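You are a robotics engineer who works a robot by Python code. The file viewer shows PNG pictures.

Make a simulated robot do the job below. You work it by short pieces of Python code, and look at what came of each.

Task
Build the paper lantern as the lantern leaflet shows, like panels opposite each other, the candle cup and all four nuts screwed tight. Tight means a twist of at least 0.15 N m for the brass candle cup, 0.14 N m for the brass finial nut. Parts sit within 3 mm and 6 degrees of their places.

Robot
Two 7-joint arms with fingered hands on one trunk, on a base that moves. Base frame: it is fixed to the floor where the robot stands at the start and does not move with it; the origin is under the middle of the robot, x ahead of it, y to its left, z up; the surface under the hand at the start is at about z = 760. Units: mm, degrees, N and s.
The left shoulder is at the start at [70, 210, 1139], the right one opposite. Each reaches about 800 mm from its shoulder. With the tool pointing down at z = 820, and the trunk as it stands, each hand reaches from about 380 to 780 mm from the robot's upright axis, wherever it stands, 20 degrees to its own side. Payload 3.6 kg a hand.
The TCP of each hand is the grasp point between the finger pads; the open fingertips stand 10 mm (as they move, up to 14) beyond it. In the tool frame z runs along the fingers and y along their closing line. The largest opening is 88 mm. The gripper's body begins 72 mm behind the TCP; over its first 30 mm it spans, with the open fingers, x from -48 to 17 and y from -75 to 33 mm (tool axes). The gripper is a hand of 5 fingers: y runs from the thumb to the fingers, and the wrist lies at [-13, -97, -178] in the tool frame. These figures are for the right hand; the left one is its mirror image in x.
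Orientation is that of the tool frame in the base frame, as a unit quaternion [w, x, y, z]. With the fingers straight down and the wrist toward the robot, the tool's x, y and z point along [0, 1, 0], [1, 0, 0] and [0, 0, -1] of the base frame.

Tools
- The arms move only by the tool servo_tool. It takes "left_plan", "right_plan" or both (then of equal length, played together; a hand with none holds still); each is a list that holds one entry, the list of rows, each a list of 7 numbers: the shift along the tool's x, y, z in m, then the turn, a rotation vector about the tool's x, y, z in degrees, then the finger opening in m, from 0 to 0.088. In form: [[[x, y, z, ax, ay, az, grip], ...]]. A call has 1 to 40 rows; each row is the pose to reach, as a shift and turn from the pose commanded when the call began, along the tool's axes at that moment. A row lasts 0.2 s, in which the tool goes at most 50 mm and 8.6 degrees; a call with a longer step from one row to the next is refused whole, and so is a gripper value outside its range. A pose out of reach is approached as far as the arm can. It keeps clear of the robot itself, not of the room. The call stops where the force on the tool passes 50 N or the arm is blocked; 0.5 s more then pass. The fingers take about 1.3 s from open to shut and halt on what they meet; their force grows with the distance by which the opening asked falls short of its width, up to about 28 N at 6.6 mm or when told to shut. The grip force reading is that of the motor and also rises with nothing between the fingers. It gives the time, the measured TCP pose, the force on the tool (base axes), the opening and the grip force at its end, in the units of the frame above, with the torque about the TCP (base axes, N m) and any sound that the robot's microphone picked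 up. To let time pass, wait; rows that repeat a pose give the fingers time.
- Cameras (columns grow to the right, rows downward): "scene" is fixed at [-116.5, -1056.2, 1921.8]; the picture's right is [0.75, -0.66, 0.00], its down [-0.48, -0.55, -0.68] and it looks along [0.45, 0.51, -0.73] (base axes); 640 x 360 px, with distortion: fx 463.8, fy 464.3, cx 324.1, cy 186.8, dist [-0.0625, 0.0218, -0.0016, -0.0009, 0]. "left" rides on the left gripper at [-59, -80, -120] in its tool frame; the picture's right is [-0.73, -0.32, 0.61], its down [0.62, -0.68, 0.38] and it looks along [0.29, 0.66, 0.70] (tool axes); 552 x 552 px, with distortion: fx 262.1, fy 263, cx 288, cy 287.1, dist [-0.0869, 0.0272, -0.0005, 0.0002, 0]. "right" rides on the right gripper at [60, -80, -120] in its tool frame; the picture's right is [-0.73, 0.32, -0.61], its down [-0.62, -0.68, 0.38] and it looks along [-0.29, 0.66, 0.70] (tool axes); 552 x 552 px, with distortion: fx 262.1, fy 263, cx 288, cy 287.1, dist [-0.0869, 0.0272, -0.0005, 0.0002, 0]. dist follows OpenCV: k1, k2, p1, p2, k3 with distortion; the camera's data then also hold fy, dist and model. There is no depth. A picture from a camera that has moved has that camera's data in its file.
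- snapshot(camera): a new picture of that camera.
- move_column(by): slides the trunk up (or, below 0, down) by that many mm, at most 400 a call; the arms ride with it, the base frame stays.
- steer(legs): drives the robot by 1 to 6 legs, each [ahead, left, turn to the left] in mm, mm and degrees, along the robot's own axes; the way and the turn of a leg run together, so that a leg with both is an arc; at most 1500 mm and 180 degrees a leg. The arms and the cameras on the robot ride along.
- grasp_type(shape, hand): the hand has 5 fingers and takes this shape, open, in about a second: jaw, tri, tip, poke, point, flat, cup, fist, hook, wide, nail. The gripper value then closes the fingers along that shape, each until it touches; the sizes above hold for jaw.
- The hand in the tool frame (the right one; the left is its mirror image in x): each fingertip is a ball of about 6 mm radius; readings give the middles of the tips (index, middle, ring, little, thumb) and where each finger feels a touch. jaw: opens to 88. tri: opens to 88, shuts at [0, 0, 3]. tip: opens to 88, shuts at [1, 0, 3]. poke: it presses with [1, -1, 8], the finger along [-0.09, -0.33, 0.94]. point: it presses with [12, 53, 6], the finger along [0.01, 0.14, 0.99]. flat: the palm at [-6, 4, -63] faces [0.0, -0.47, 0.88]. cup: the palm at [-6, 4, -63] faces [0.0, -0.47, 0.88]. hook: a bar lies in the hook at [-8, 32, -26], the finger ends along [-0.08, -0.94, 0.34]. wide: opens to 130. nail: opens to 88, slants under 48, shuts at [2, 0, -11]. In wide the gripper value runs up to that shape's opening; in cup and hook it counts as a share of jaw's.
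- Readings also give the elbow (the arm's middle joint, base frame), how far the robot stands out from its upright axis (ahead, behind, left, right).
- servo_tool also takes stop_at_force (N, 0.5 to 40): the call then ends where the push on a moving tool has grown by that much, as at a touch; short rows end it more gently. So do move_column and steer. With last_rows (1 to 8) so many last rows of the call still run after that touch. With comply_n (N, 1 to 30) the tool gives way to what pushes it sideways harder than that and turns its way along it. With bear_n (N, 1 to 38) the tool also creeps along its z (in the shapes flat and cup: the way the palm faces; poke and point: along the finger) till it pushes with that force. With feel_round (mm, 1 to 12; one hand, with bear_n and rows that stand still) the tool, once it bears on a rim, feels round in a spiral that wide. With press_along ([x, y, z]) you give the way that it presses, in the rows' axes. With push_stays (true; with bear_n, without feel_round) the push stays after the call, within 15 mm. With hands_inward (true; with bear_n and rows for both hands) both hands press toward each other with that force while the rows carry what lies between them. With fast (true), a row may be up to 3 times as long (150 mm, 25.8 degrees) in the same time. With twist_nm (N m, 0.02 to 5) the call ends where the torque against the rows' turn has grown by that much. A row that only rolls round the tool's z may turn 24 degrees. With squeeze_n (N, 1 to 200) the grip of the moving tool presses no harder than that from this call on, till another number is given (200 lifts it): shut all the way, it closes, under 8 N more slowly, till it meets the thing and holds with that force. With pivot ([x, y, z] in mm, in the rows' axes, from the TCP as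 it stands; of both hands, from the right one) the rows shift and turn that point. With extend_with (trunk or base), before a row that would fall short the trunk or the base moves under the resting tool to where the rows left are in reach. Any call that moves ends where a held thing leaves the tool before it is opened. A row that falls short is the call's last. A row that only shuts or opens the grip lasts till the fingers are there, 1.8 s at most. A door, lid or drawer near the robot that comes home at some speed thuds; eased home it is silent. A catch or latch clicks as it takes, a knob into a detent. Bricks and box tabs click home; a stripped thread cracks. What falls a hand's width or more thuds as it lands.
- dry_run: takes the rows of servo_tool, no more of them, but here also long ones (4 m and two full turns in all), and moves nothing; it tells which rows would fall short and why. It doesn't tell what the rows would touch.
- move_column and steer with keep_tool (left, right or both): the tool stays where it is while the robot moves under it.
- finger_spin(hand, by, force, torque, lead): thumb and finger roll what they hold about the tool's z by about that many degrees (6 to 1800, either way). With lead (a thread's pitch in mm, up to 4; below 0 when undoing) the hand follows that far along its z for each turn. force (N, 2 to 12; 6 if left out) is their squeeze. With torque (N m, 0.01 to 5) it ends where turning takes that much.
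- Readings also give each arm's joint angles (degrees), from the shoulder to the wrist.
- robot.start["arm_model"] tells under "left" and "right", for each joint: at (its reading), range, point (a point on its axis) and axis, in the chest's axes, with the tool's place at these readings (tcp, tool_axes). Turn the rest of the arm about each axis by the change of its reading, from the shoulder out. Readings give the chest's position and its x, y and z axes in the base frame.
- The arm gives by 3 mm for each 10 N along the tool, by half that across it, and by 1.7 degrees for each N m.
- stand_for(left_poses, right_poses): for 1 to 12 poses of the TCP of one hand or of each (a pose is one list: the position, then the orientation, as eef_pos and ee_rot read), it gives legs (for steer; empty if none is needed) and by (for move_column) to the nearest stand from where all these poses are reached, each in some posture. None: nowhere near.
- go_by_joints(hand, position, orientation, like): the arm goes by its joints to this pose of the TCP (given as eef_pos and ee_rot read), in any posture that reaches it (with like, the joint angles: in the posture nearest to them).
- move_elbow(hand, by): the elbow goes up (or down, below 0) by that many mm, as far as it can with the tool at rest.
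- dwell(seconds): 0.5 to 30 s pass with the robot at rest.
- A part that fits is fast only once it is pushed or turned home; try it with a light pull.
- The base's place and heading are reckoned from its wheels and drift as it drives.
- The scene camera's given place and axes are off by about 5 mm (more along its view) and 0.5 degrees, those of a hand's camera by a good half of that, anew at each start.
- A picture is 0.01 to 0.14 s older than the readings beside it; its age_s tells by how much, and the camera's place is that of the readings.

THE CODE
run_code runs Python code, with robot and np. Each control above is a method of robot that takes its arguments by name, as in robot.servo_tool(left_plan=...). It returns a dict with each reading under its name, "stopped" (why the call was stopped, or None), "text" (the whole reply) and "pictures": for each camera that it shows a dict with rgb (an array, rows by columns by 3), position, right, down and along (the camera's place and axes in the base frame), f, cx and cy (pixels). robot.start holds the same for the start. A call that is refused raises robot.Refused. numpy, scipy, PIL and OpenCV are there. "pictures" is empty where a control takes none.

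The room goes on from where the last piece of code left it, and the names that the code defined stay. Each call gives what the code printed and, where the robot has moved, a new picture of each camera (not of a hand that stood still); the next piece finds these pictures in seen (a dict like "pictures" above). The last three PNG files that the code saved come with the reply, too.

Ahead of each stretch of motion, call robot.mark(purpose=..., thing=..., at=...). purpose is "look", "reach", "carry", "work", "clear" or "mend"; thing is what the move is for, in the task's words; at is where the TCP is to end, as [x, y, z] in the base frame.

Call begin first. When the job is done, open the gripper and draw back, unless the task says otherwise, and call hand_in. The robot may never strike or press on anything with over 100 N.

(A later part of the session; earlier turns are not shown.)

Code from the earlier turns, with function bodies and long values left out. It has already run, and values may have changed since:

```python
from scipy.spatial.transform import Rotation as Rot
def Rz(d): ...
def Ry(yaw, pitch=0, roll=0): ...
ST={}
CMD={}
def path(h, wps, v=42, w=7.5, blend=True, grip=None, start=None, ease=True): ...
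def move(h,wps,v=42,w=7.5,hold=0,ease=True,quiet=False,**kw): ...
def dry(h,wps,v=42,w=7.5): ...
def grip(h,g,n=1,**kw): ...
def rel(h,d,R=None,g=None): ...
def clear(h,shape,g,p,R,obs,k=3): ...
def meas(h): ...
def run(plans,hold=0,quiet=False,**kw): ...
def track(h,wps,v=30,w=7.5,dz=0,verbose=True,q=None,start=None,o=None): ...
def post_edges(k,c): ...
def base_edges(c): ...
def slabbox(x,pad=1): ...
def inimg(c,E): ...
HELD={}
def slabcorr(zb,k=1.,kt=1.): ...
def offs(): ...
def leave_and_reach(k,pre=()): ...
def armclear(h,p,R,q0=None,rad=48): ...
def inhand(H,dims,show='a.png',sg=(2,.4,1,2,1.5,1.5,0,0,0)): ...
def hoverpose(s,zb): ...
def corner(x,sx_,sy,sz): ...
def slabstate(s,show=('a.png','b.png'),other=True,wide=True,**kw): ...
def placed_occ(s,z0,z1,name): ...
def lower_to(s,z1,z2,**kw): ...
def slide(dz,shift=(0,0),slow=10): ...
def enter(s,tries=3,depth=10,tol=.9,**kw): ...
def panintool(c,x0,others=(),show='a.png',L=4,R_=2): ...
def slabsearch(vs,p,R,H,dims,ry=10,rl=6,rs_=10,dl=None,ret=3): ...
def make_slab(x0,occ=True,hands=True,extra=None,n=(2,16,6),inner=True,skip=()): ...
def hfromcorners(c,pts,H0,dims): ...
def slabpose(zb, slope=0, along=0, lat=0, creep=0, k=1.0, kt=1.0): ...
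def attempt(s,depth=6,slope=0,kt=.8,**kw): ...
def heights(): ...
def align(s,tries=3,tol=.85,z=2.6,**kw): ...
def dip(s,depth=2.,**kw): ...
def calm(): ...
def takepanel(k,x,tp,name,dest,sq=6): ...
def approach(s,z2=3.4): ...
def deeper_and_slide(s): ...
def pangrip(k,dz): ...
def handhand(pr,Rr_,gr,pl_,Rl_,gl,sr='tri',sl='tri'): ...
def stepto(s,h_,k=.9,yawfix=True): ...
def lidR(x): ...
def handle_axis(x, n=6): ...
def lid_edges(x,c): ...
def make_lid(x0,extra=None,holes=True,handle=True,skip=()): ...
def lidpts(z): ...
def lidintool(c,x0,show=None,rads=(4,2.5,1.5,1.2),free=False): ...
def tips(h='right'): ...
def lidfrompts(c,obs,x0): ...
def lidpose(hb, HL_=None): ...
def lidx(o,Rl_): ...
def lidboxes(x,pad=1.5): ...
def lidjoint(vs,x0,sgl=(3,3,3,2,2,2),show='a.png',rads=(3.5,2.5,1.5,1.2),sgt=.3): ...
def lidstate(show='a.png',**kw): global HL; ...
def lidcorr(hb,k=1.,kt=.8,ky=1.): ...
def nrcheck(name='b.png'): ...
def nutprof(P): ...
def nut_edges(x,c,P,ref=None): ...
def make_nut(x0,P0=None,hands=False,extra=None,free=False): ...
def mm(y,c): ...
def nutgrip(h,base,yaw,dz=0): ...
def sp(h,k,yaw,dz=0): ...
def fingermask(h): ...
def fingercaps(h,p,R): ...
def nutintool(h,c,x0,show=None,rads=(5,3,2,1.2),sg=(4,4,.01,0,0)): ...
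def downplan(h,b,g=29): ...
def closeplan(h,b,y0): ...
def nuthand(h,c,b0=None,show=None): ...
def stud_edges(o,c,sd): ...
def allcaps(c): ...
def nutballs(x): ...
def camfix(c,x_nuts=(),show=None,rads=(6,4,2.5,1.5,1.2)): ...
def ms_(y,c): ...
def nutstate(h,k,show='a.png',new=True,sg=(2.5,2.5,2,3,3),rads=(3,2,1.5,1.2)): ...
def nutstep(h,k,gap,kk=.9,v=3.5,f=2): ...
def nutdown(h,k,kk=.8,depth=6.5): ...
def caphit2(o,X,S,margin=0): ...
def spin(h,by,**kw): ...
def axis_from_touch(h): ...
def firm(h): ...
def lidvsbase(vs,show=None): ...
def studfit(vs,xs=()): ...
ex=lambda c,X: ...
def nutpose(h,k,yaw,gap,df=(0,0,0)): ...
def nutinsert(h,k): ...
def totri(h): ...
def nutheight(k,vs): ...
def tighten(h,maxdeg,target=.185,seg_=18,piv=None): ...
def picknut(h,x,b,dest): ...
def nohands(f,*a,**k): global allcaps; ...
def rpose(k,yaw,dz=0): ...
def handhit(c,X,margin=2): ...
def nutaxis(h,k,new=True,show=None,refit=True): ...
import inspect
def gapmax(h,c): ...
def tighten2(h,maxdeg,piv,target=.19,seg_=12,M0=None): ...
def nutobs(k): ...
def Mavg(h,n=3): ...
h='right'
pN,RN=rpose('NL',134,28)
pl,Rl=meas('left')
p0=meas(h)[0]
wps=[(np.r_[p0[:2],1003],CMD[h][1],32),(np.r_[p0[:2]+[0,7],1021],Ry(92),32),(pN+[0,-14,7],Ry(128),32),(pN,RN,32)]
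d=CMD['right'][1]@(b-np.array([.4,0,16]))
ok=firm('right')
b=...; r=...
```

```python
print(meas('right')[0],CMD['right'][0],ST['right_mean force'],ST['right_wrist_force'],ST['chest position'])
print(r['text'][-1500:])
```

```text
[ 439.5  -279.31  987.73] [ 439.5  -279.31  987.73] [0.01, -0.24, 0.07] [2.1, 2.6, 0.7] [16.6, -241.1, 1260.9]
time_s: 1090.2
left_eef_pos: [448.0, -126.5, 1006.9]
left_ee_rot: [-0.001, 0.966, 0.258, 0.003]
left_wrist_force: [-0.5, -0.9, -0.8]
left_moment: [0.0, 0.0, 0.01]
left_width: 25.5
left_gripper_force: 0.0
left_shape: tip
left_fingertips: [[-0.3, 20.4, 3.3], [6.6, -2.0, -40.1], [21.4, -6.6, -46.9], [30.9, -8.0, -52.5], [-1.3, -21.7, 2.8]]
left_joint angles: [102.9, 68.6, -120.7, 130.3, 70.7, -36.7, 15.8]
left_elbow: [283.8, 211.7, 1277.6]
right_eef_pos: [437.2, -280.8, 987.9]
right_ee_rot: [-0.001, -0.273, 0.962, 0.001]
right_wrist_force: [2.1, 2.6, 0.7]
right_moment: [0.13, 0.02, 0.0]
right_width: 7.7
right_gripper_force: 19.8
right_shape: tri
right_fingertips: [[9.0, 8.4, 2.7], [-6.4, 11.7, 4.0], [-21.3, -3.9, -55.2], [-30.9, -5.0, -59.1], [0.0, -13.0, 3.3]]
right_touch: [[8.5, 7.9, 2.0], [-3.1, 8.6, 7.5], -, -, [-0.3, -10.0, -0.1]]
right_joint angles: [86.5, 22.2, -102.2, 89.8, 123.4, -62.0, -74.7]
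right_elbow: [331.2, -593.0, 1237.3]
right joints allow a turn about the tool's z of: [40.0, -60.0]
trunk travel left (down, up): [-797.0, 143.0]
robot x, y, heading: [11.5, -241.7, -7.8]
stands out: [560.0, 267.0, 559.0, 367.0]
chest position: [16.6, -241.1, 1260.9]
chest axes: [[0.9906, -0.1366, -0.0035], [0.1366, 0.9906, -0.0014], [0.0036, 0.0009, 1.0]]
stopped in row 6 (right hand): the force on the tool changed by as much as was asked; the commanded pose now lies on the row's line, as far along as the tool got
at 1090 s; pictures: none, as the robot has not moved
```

```python
r,tot=tighten2('right',36,[1.2,.2,0],M0=0.02);print(tot,tips('right'),ST['right_joint angles'])
b=nutaxis('right','NL',refit=False,show='n.png')
```

```text
t 1092.8 turned 11.9 asked +0.170 None F [1.1, 2.7, -0.8] M [0.19, 0.01, 0.13] touch [[4.8, 7.6, 3.0], [-2.9, 7.4, 7.5], [-1.1, -12.1, -0.1]] gap 154 gf 19.6 {}
t 1094.7 turned 11.9 asked +0.060 None F [3.3, -1.3, 0.5] M [0.11, 0.0, 0.13] touch [[10.7, 9.1, 3.0], [-4.5, 4.1, 6.4], [2.7, -8.7, -0.5]] gap 136 gf 20.1 {}
t 1096.2 turned 5.8 asked +0.060 stopped in row 4 (right hand): the torque grew by the amount asked; the commanded pose is now the measured one F [1.8, -2.0, -0.1] M [0.1, 0.03, 0.14] touch [[8.8, 8.1, 3.1], [-5.4, 4.8, 6.5], [0.2, -9.7, -0.2]] gap 143 gf 19.5 {}
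29.84681751675432 [[  9.8  10.8   4.9]
 [ -9.    6.4   2.4]
 [  0.8 -12.4   2.2]] [92.9, 28.3, -110.2, 102.8, 113.1, -39.0, -40.6]
NL nut [-0.68 -0.47  0.58 -0.42 -0.71] axis in tool [ 4.5   0.3  14.76] cam [[-1.9, -0.6, 3.9, -0.1, -0.2, 0.1], [-2.2, -2.7, 1.8, -0.3, -0.4, -0.0]]
at 1096 s; pictures: scene, right, n.png
```

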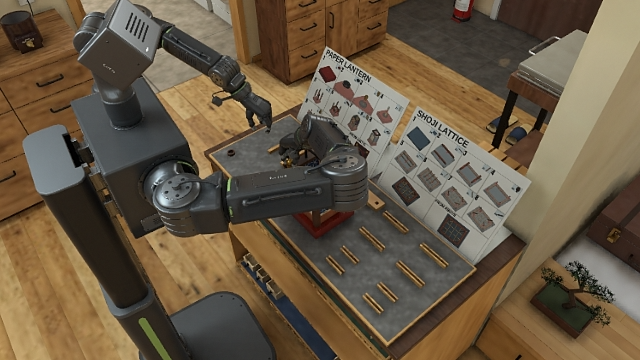

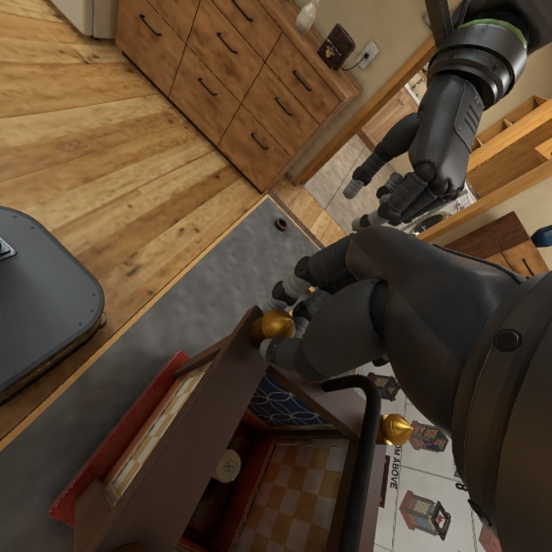

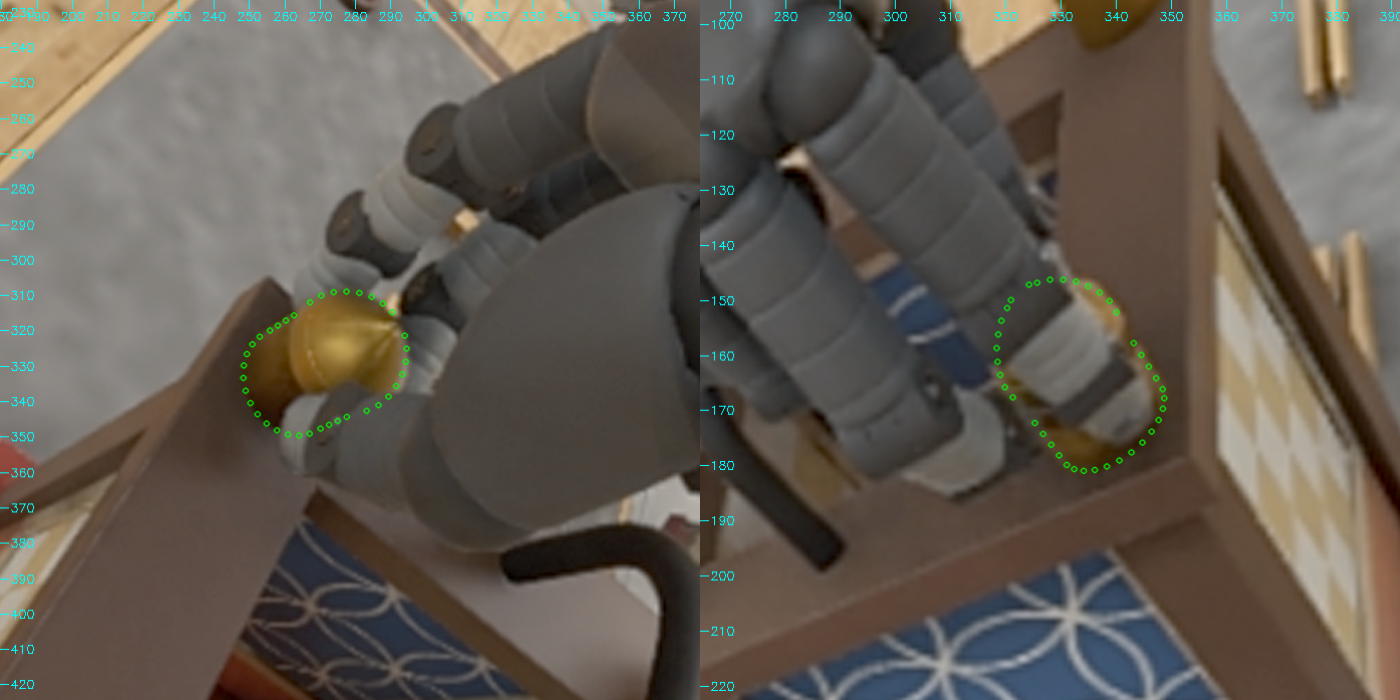

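```python
h='right';p0,Ra=CMD[h];c0=p0+Ra@np.array([3.2,0.3,0])
robot.mark(purpose='reach',thing='near left brass finial nut',at=c0.round(0).tolist())
r=grip(h,26,squeeze_n=200,quiet=True)
pT=np.array([438.9,-278.7,988.3]);print(p0,c0,meas(h)[0])
r=move(h,[(p0*.4+pT*.6,Ry(98),31),(pT,Ry(114),31),(pT,Ry(122),27)],w=6,stop_at_force=3)
b=nutaxis('right','NL',refit=False,show='n.png')
print(tips('right'))
```

```text
[ 442.8  -279.3   988.13] [ 439.59 -279.12  988.14] [ 441.9  -279.4   987.93]
t 1099.8 stopped: None {}
right pos [ 437.1  -278.71  986.83] dcmd [-1.8  -0.01 -1.47] drot [-0.14  0.07 -0.17] F [0.1, 0.1, -0.3] M [-0.02, 0.01, 0.02] w 26.8 gf 0.0 
   q [87.7, 22.4, -102.5, 90.9, 124.0, -61.8, -73.9] elbow [332.1, -590.2, 1235.1]
  | right joints allow a turn about the tool's z of: [40.0, -60.0]
NL nut [-0.68 -0.47  0.58 -0.42 -0.71] axis in tool [-1.43 -2.03 15.26] cam [[-0.6, 0.1, 2.4, -0.2, 0.1, 0.2], [0.0, -1.6, 0.8, -0.2, -0.3, 0.2]]
[[  7.2  18.8   4.7]
 [ -7.7  18.3   4.1]
 [ -0.3 -20.9   3.3]]
at 1100 s; pictures: scene, right, n.png
```

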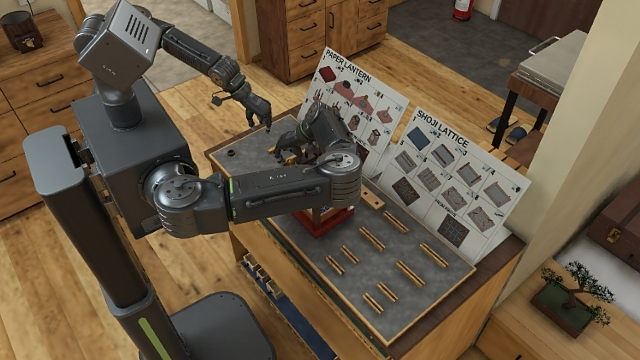

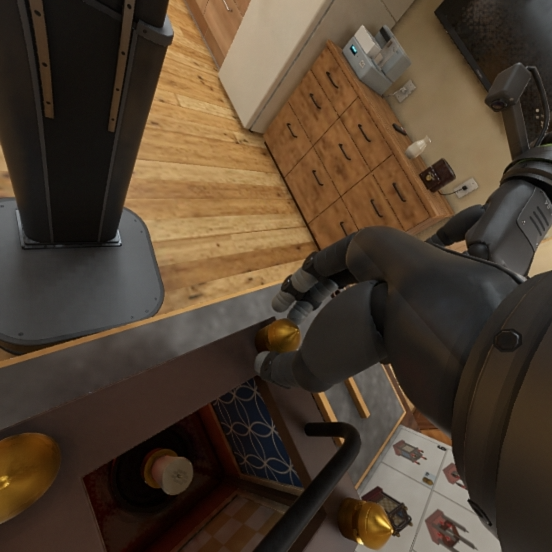

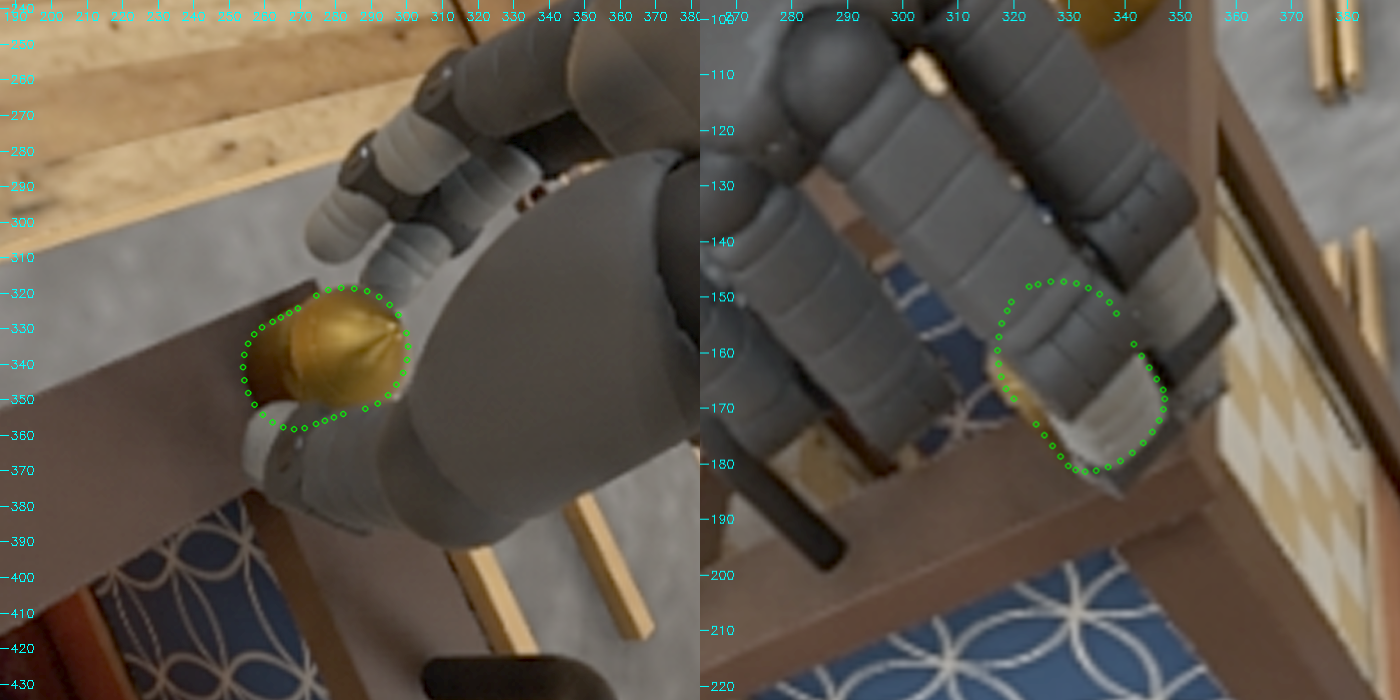

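```python
d=CMD['right'][1]@(b-np.array([-.1,0.1,15.]))
r=run({'right':[rel('right',d,g=24),rel('right',d,g=23)]},quiet=True)
b=nutaxis('right','NL',refit=False)
if abs(b[0]+.1)>.9 or abs(b[1])>1.3:
    d=CMD['right'][1]@((b-np.array([-.1,0.1,15.]))*.8);r=run({'right':[rel('right',d,g=23)]},quiet=True)
ok=firm('right');print(ok,tips('right'),ST['right_touch'])
b=nutaxis('right','NL',refit=False,show='n.png')
```

```text
NL nut [-0.68 -0.47  0.58 -0.42 -0.71] axis in tool [ 0.09  0.43 15.02] cam [[-0.9, -0.5, 3.2, -0.4, 0.2, 0.2], [0.1, -1.6, 0.7, -0.1, -0.3, 0.1]]
t 1102.2 stopped: None {}
right pos [ 439.31 -281.11  986.43] dcmd [-1.85 -1.3  -1.61] drot [-0.03  0.1  -0.17] F [-1.2, 0.0, -0.2] M [0.03, 0.09, 0.01] w 14.2 gf 6.7 
   q [87.6, 22.3, -102.3, 90.2, 124.1, -62.2, -74.4] elbow [331.5, -586.1, 1231.7]
  | left_mean force: [0.07, 0.17, 0.16]
  | right_mean force: [0.08, 0.01, 0.32]
  | right_touch: [[4.8, 8.2, 5.1], [-6.0, 7.4, 4.2], -, -, [-0.8, -10.4, 1.6]]
  | right joints allow a turn about the tool's z of: [40.0, -60.0]
axis [ 0.04 -0.52] [-1.2  0.  -0.2]
t 1103.0 stopped: None {}
right pos [ 439.11 -281.51  986.53] dcmd [-2.05 -1.7  -1.51] drot [ 0.08  0.13 -0.17] F [-0.5, -1.0, 0.1] M [0.05, 0.03, 0.04] w 12.1 gf 17.7 
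   q [87.5, 22.3, -102.3, 90.2, 124.1, -62.3, -74.4] elbow [334.0, -590.3, 1235.6]
  | left_mean force: [-0.08, -0.37, -0.3]
  | right_mean force: [0.03, -0.56, 0.57]
  | right_touch: [[4.3, 8.0, 2.3], [-6.8, 8.9, 4.5], -, -, [-0.1, -10.6, 1.0]]
  | right joints allow a turn about the tool's z of: [40.0, -60.0]
axis [-1.75 -0.21] [0.03, -0.56, 0.57] [0.05, 0.03, 0.04]
True [[  6.8   9.1   3.5]
 [ -8.1  11.    3.3]
 [ -0.8 -12.5   1.9]] [[4.3, 8.0, 2.3], [-6.8, 8.9, 4.5], None, None, [-0.1, -10.6, 1.0]]
NL nut [-0.68 -0.47  0.58 -0.42 -0.71] axis in tool [-0.44  0.62 15.18] cam [[0.5, -1.2, 2.4, -0.0, 0.2, 0.3], [-0.7, -1.6, -0.3, -0.1, -0.2, 0.1]]
at 1103 s; pictures: scene, right, n.png
```

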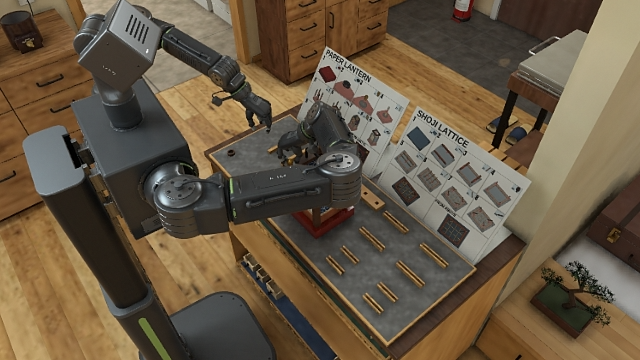

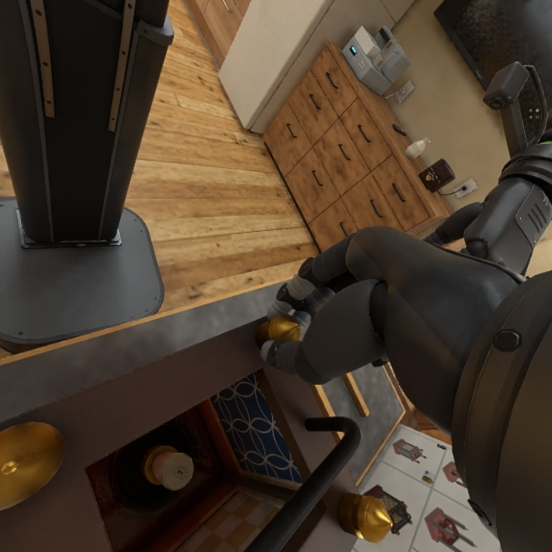

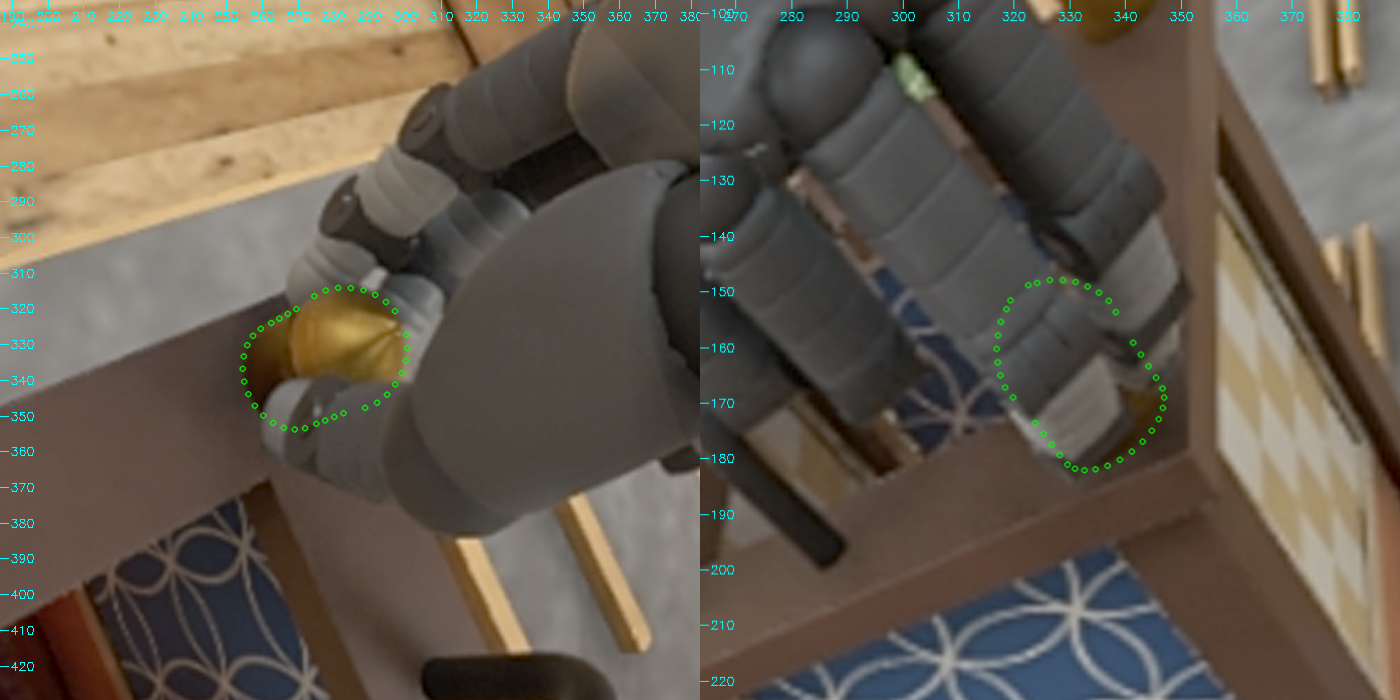

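```python
src=inspect.getsource(tighten2).replace('def tighten2','def tighten3').replace("sh=np.r_[np.clip(F[:2]*.3,-1.,1.)*(np.linalg.norm(F[:2])>1.5),0]","sh=np.zeros(3)")
exec(src)
robot.mark(purpose='work',thing='near left brass finial nut',at=meas('right')[0].round(0).tolist())
r,tot=tighten3('right',36,[-.3,.5,0],M0=0.);print(tot,tips('right'),ST['right_joint angles'])
b=nutaxis('right','NL',refit=False,show='n.png')
```

```text
t 1105.2 turned 11.5 asked +0.190 stopped in row 6 (right hand): the force on the tool changed by as much as was asked; the commanded pose now lies on the row's line, as far along as the tool got F [-2.3, -2.6, 2.2] M [0.18, 0.2, 0.15] touch [[5.6, 7.7, 5.4], [-6.9, 8.9, 5.6], [-2.2, -8.5, -0.2]] gap 146 gf 19.7 {}
11.537418908878418 [[  6.2   7.7   1.7]
 [ -8.6  12.1   3.5]
 [ -1.9 -11.4   2.5]] [89.3, 25.4, -104.5, 95.3, 122.1, -53.4, -63.0]
NL nut [-0.68 -0.47  0.58 -0.42 -0.71] axis in tool [-1.85  0.83 15.68] cam [[-0.5, 1.3, 3.0, -0.2, 0.1, 0.0], [-7.2, 4.1, 4.6, -0.0, -0.4, 0.2]]
at 1105 s; pictures: scene, right, n.png
```

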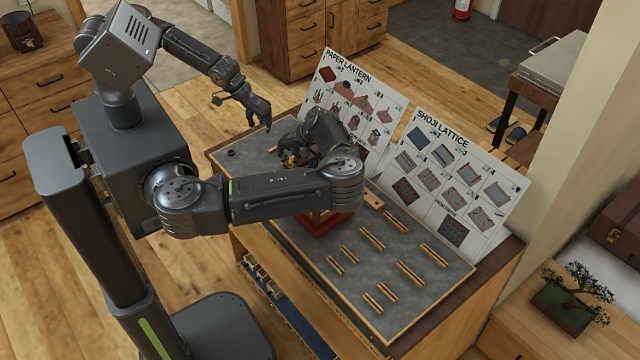

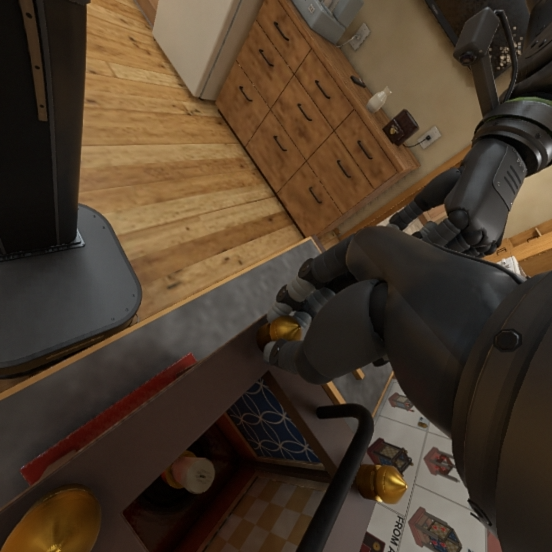

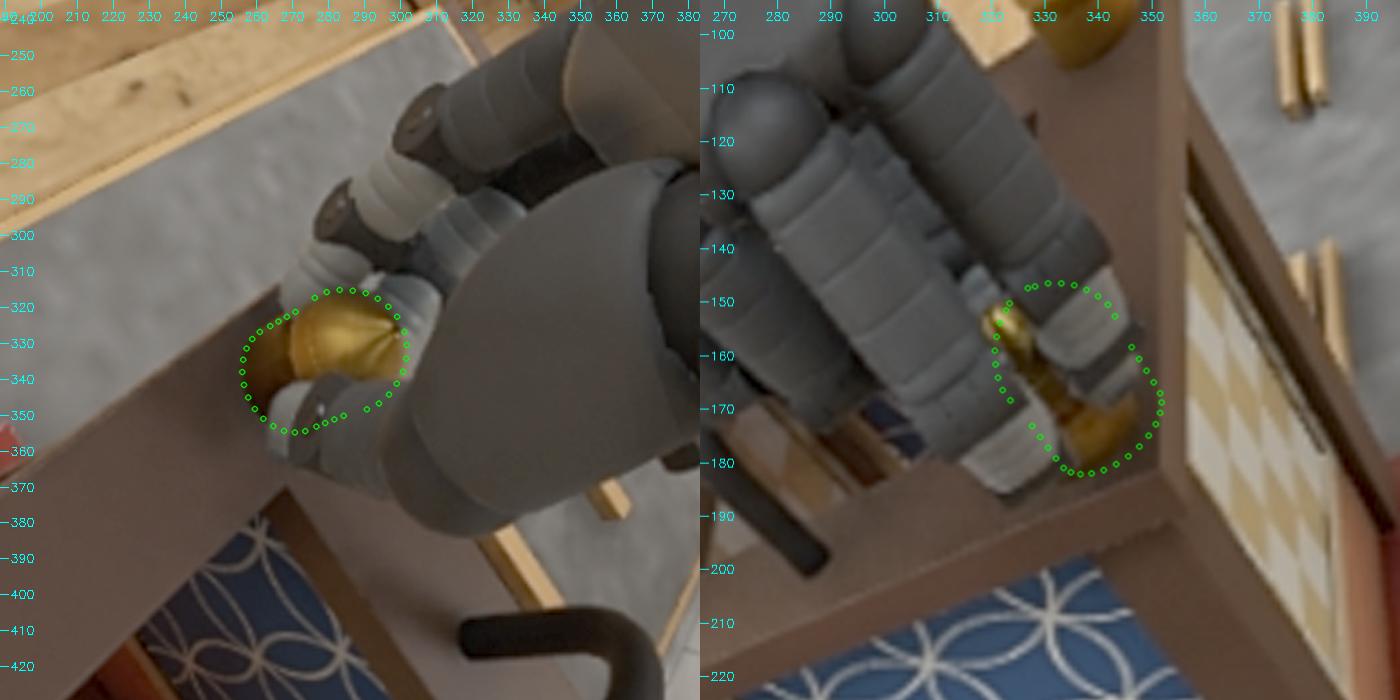

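```python
print(meas('right')[0],CMD['right'][0])
def nudge(h,dg,piv,sh_tool,nm,sf=2.5):
    p0,Ra=CMD[h];c0=p0+Ra@np.array(piv);n=int(np.ceil(dg/2));ps=[];sh=Ra@np.array(sh_tool,float)
    for i in range(1,n+1):
        Q=Rz(-dg*i/n);ps.append((c0+Q@(p0-c0)+sh*min(1,i/3),Q@Ra,0))
    Rm0=meas(h)[1];r=run({h:ps},twist_nm=nm,stop_at_force=sf,quiet=True)
    m,Rm=meas(h);a=-np.degrees(Rot.from_matrix(Rm@Rm0.T).as_rotvec()[2])
    if r['stopped']: CMD[h]=(m,Rm)
    T=[t for t in ST[h+'_touch'] if t];F=np.array(ST[h+'_wrist_force'])
    print('t',ST['time_s'],'turned %.1f'%a,r['stopped'],'F',F,'Ftool',(Rm.T@F).round(1),'M',ST[h+'_moment'],'touch',T,'gf',ST[h+'_gripper_force'],m,{k:v for k,v in r.items() if 'sound' in k})
    return r
r=nudge('right',10,[-1.2,.7,0],[-1.,0.,0],.06)
b=nutaxis('right','NL',refit=False,show='n.png')
```

```text
[ 438.91 -280.21  987.73] [ 438.91 -280.21  987.73]
t 1108.2 turned 9.4 stopped in row 5 (right hand): the force on the tool changed by as much as was asked; the commanded pose now lies on the row's line, as far along as the tool got F [ 0.8 -2.3  1.3] Ftool [-0.3 -2.4 -1.3] M [0.12, 0.19, 0.18] touch [[5.8, 8.3, 5.4], [-7.4, 7.4, 2.6], [-0.2, -10.1, 0.0]] gf 19.8 [ 439.2  -279.11  989.03] {}
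NL nut [-0.68 -0.47  0.58 -0.42 -0.71] axis in tool [ 0.27 -0.29 15.66] cam [[-0.6, -0.2, 3.4, -0.3, 0.1, 0.3], [-0.8, 0.2, -0.4, -0.5, -0.2, 0.1]]
at 1108 s; pictures: scene, right, n.png
```

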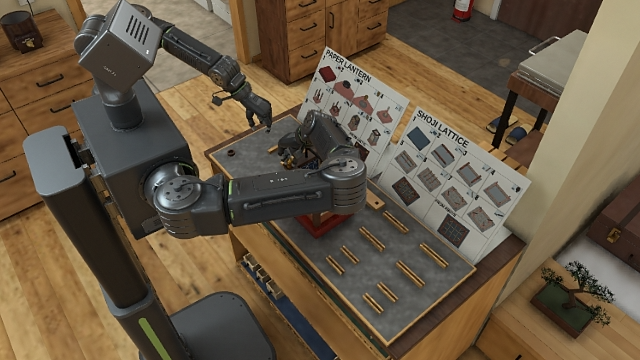

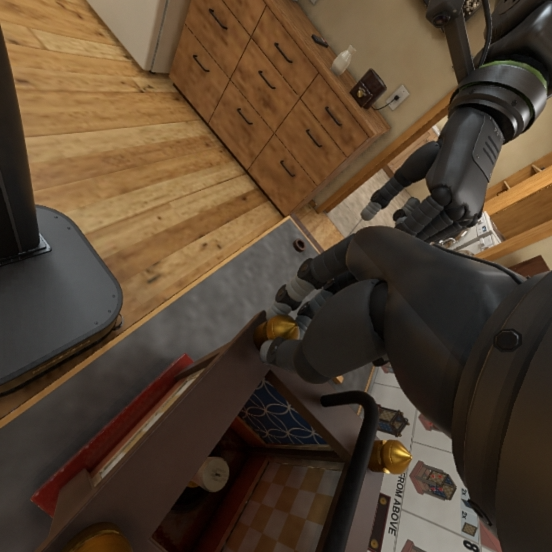

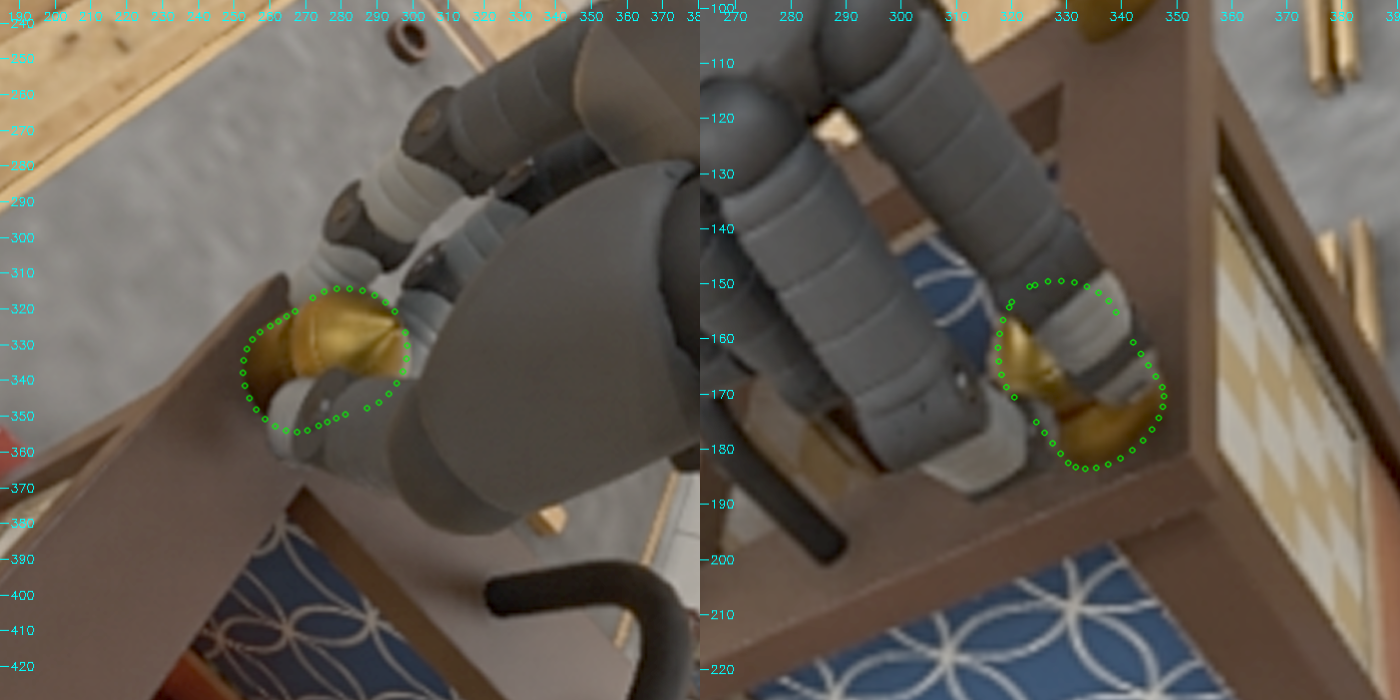

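```python
print(Mavg('right',2),ST['right_touch'])
```

```text
1108.7 [1.9, -2.08, 1.09] [0.15, 0.09, 0.17] [[7.9, 9.7, 4.9], [-4.4, 8.8, 6.8], [2.2, -9.8, 1.0]]
1109.2 [2.59, -1.63, -0.46] [0.18, 0.03, 0.16] [[8.4, 8.9, 4.7], [-4.2, 8.0, 7.0], [2.3, -9.2, 0.3]]
0.165 [[8.4, 8.9, 4.7], [-4.2, 8.0, 7.0], None, None, [2.3, -9.2, 0.3]]
at 1109 s; pictures: scene
```

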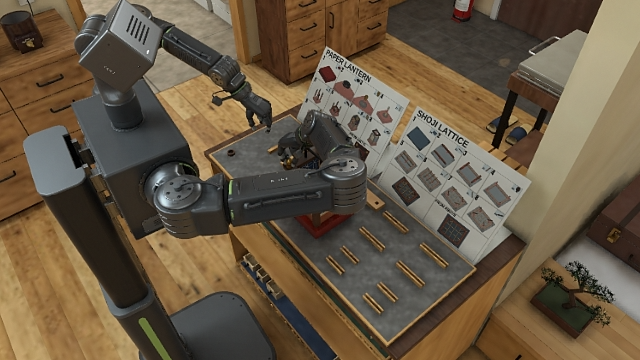

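```python
r=nudge('right',8,[1.5,.3,0],[1.0,-.3,0],.04,sf=3.5)
b=nutaxis('right','NL',refit=False,show='n.png')
```

```text
t 1110.9 turned 7.3 stopped in row 4 (right hand): the torque grew by the amount asked; the commanded pose is now the measured one F [ 1.2 -2.4  1.6] Ftool [-1.  -2.4 -1.7] M [0.16, 0.18, 0.2] touch [[5.6, 8.7, 6.8], [-9.6, 5.1, 0.6], [-1.4, -8.1, 0.7]] gf 20.3 [ 437.11 -280.41  988.43] {}
NL nut [-0.68 -0.47  0.58 -0.42 -0.71] axis in tool [ 0.56  1.05 15.66] cam [[-2.0, -0.8, 5.1, -0.3, -0.3, 0.2], [-3.5, 1.8, 1.7, -0.0, -0.1, 0.3]]
at 1111 s; pictures: scene, right, n.png
```

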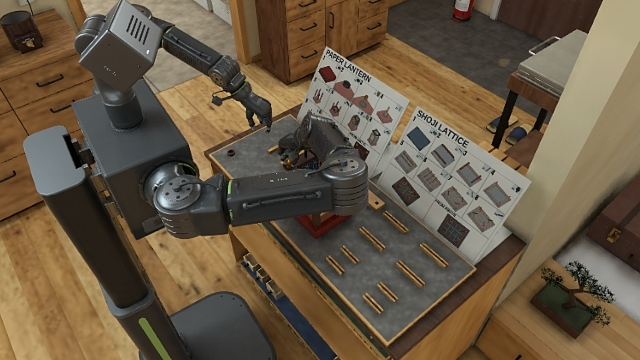

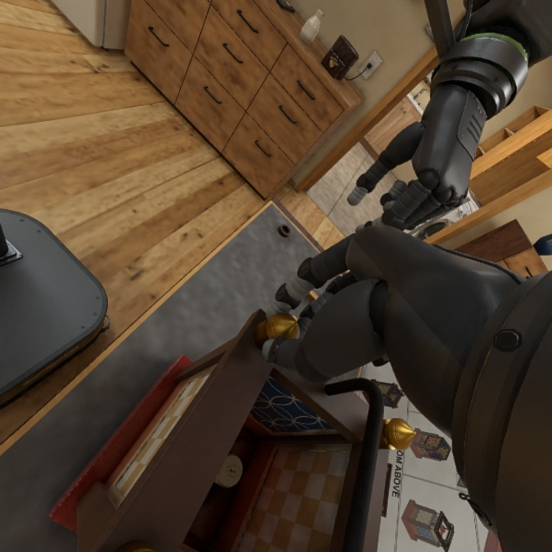

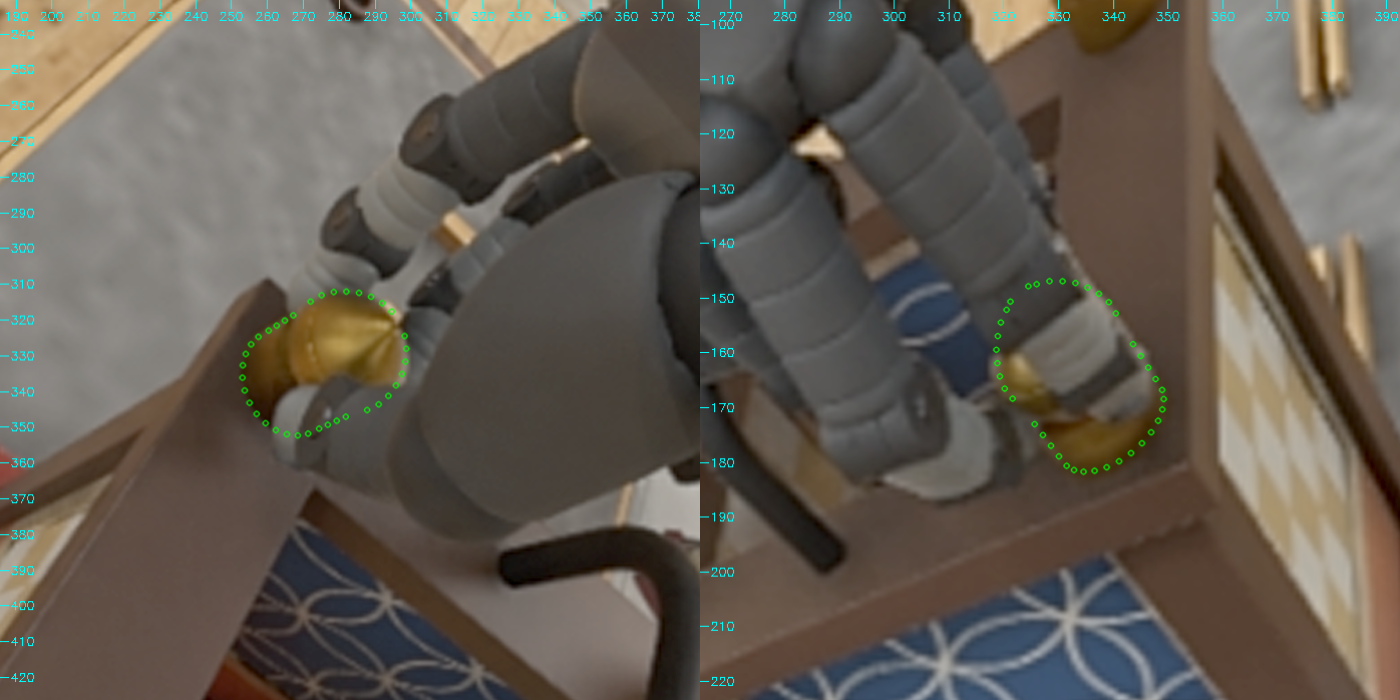

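```python
h='right';p0=meas(h)[0];Y=110
pN,RN=rpose('FL',Y,28)
wps=[(np.r_[p0[:2],1005],CMD[h][1],32),(np.r_[p0[:2]+[4,0],1028],Ry(95),32),(np.array([470,-280,1046]),Ry(99),32),(np.array([535,-283,1046]),Ry(107),32),(pN+[-2,0,15],RN,32),(pN,RN,32)]
full=wps+[(rpose('FL',Y,0)[0],RN,27),(rpose('FL',50,0)[0],Ry(50),27)]
dry(h,full,v=28,w=7)
print(track(h,full,v=14,w=3))
for ps in path(h,wps,v=20,w=7): 
    print(ps[0].round(0),clear(h,'tri',32,ps[0],ps[1],{**nutobs('NL')},2),handhand(ps[0],ps[1],32,*meas('left'),28,'tri','tip'))
```

```text
18 every row is in reach
right fingertips at the last pose, as now bent (base frame): [[555.0, -273.0, 985.0], [568.0, -287.0, 986.0], [568.0, -301.0, 1043.0], [575.0, -308.0, 1047.0], [548.0, -294.0, 986.0]]
3 [ 445. -282. 1032.] 0.0 22 [ 82  30 -87 102 105 -59 -38] [ 311. -624. 1214.]
7 [ 495. -283. 1046.] 0.0 15 [ 85  23 -88  84 115 -66 -55] [ 331. -591. 1228.]
11 [ 546. -285. 1035.] 0.0 6 [ 86  13 -90  62 122 -75 -74] [ 350. -541. 1229.]
15 [ 554. -285.  987.] 0.0 7 [ 80  10 -89  55 119 -74 -79] [ 351. -525. 1200.]
19 [ 554. -285.  987.] 0.0 14 [ 78  15 -85  64 112 -67 -64] [ 342. -549. 1191.]
23 [ 554. -285.  987.] 0.0 20 [ 76  19 -83  72 104 -61 -48] [ 334. -568. 1183.]
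27 [ 554. -285.  987.] 0.0 25 [ 75  21 -83  79  94 -56 -31] [ 327. -582. 1179.]
31 [ 554. -285.  987.] 0.0 28 [ 75  23 -83  85  83 -53 -12] [ 322. -591. 1177.]
35 [ 554. -285.  987.] 0.0 29 [ 75  24 -85  89  72 -52   7] [ 320. -596. 1179.]
(np.float64(0.0), np.float64(5.1), array([ 75,  24, -85,  90,  71, -52,   9]))
[ 437. -280.  997.] [(19.8, 'legL', 'f3'), (24.9, 'bar', 'f3')] (np.float64(63.9), 'f1', 'f0')
[ 439. -280. 1015.] [(31.7, 'legL', 'f3'), (37.7, 'bar', 'f3')] (np.float64(63.1), 'f1', 'f0')
[ 446. -280. 1031.] [(41.1, 'bar', 'thumb'), (43.1, 'legL', 'f1')] (np.float64(64.4), 'f1', 'f0')
[ 461. -280. 1041.] [(30.0, 'bar', 'thumb'), (34.1, 'legL', 'thumb')] (np.float64(65.8), 'f1', 'f0')
[ 478. -280. 1046.] [(22.5, 'bar', 'thumb'), (27.8, 'legL', 'thumb')] (np.float64(69.5), 'f1', 'f0')
[ 497. -281. 1046.] [(19.7, 'bar', 'thumb'), (25.5, 'legL', 'thumb')] (np.float64(73.6), 'f0', 'f0')
[ 515. -282. 1046.] [(24.7, 'legL', 'f0'), (25.7, 'bar', 'thumb')] (np.float64(79.6), 'f0', 'f0')
[ 534. -283. 1046.] [(28.7, 'legL', 'f0'), (35.9, 'bar', 'f0')] (np.float64(88.0), 'f0', 'f0')
[ 548. -283. 1035.] [(24.7, 'nFL', 'f1'), (30.6, 'legL', 'f0')] (np.float64(92.5), 'f0', 'f0')
[ 555. -283. 1023.] [(12.8, 'nFL', 'f0'), (32.7, 'legL', 'f0')] (np.float64(94.5), 'f0', 'f0')
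[ 557. -283. 1015.] [(5.7, 'nFL', 'f0'), (33.2, 'legL', 'f0')] (np.float64(94.3), 'f0', 'f0')
at 1111 s; pictures: scene
```

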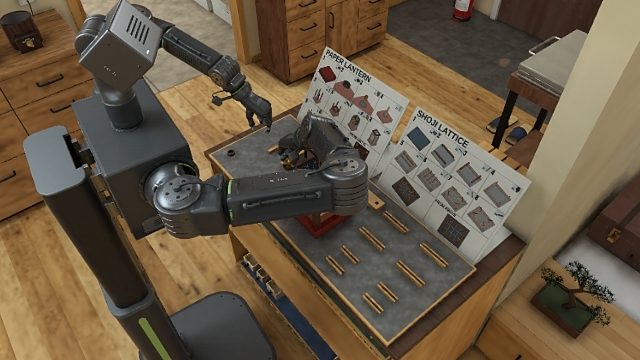

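```python
Y=95;pN,RN=rpose('FL',Y,28)
robot.mark(purpose='clear',thing='near left brass finial nut',at=[int(p0[0]),int(p0[1]),1028])
r=grip('right',32,squeeze_n=200,quiet=True)
robot.mark(purpose='reach',thing='far left brass finial nut',at=pN.round(0).tolist())
p0=meas(h)[0]
wps=[(np.r_[p0[:2],1005],CMD[h][1],32),(np.r_[p0[:2]+[4,0],1027],RN,32),(np.array([470,-280,1043]),RN,32),(np.array([535,-283,1043]),RN,32),(pN+[-2,0,14],RN,32),(pN,RN,32)]
r=move(h,wps,v=24,w=7)
b=nutaxis('right','FL',refit=True,show='n.png')
print(nutheight('NL',HELD['vs']))
```

```text
t 1115.0 stopped: None {}
right pos [ 555.31 -284.02 1015.64] dcmd [-1.26 -0.71  0.54] drot [-0.34 -0.02 -0.04] F [0.5, -0.5, 0.0] M [0.0, 0.0, 0.01] w 32.9 gf 0.1 
   q [88.6, 16.0, -99.0, 67.9, 124.5, -59.8, -62.2] elbow [346.1, -557.4, 1243.8]
  | right joints allow a turn about the tool's z of: [40.0, -30.0]
FL nut [-0.92 -0.4   0.58  0.1  -0.02] axis in tool [ 1.36  0.33 44.76] cam [[-0.3, 0.7, 2.8, -0.4, -0.1, -0.1], [-0.9, -0.3, 1.9, 0.0, 0.3, 0.2]]
[-0.59 -0.26  0.07 -1.96  0.21]
at 1115 s; pictures: scene, right, n.png
```

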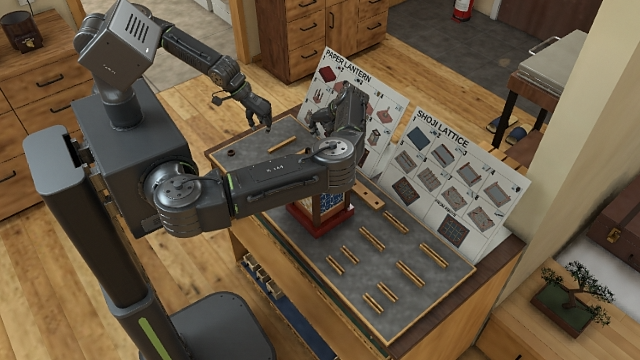

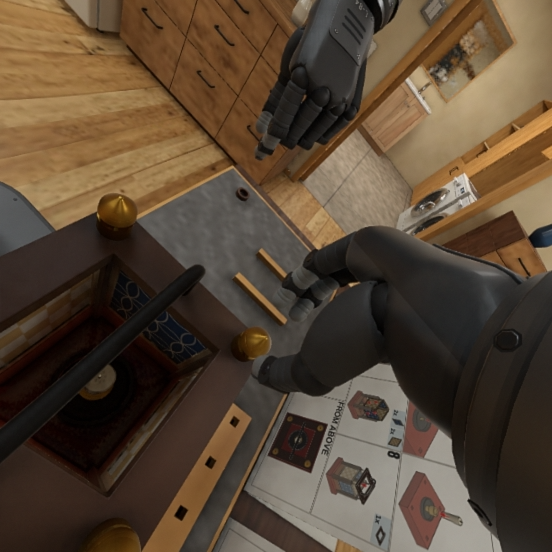

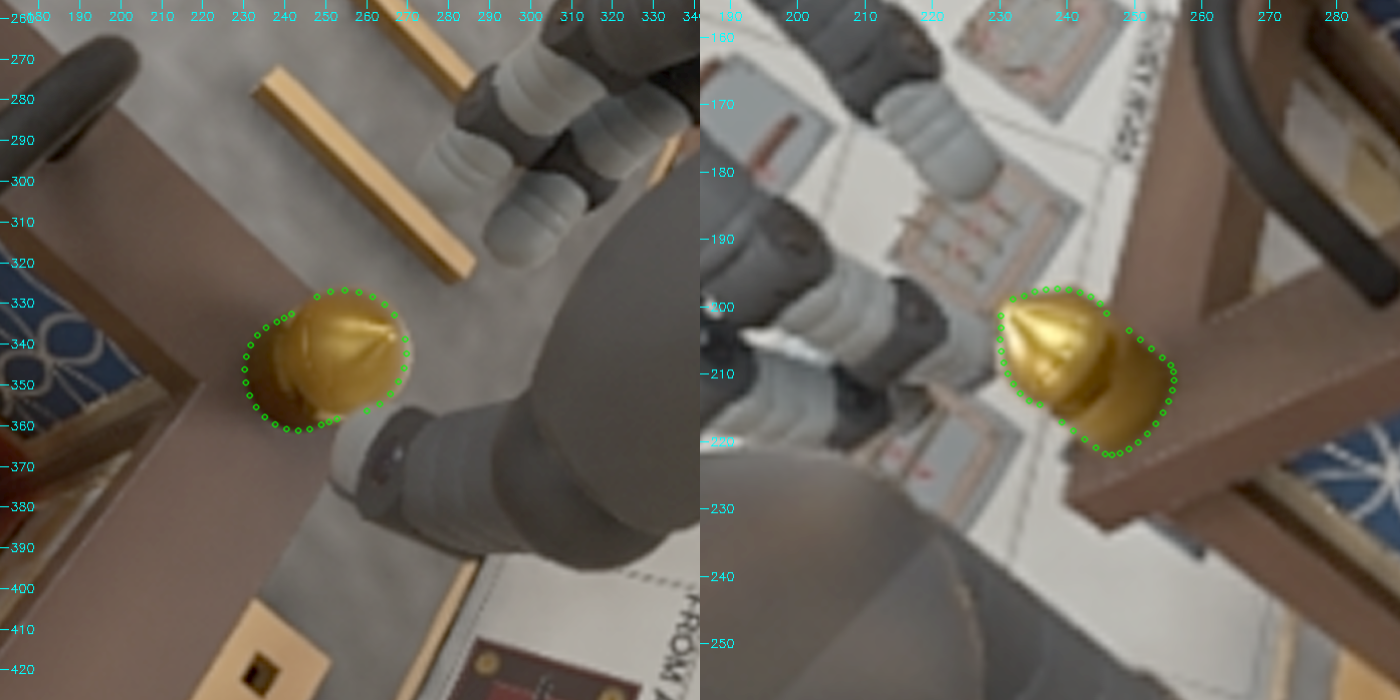

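```python
d=CMD['right'][1]@(b-np.array([.3,0.1,15.3]));print(d)
robot.mark(purpose='reach',thing='far left brass finial nut',at=(meas('right')[0]+d).round(0).tolist())
r=move('right',[rel('right',d*[1,1,.4],g=28),rel('right',d,g=26)],v=8,stop_at_force=3)
b=nutaxis('right','FL',refit=False,show='n.png')
print(tips('right'))
```

```text
[ -1.08   0.13 -29.46]
t 1116.8 stopped: None {}
right pos [ 556.21 -282.92  986.74] dcmd [0.71 0.26 1.1 ] drot [-0.34 -0.02 -0.04] F [1.0, 0.1, 0.3] M [0.0, 0.02, 0.01] w 26.3 gf 0.1 
   q [85.3, 15.4, -99.2, 66.6, 122.9, -58.1, -63.7] elbow [344.6, -554.8, 1225.6]
  | right joints allow a turn about the tool's z of: [40.0, -30.0]
FL nut [-0.92 -0.4   0.58  0.1  -0.02] axis in tool [-0.95  1.71 20.35] cam [[-1.1, 1.9, -4.6, -0.1, -1.4, 0.2], [-0.8, -0.5, 1.7, 0.0, 0.3, 0.2]]
[[  7.7  18.3   3.1]
 [ -7.6  19.3   4.9]
 [  0.2 -18.6   1.9]]
at 1117 s; pictures: scene, right, n.png
```

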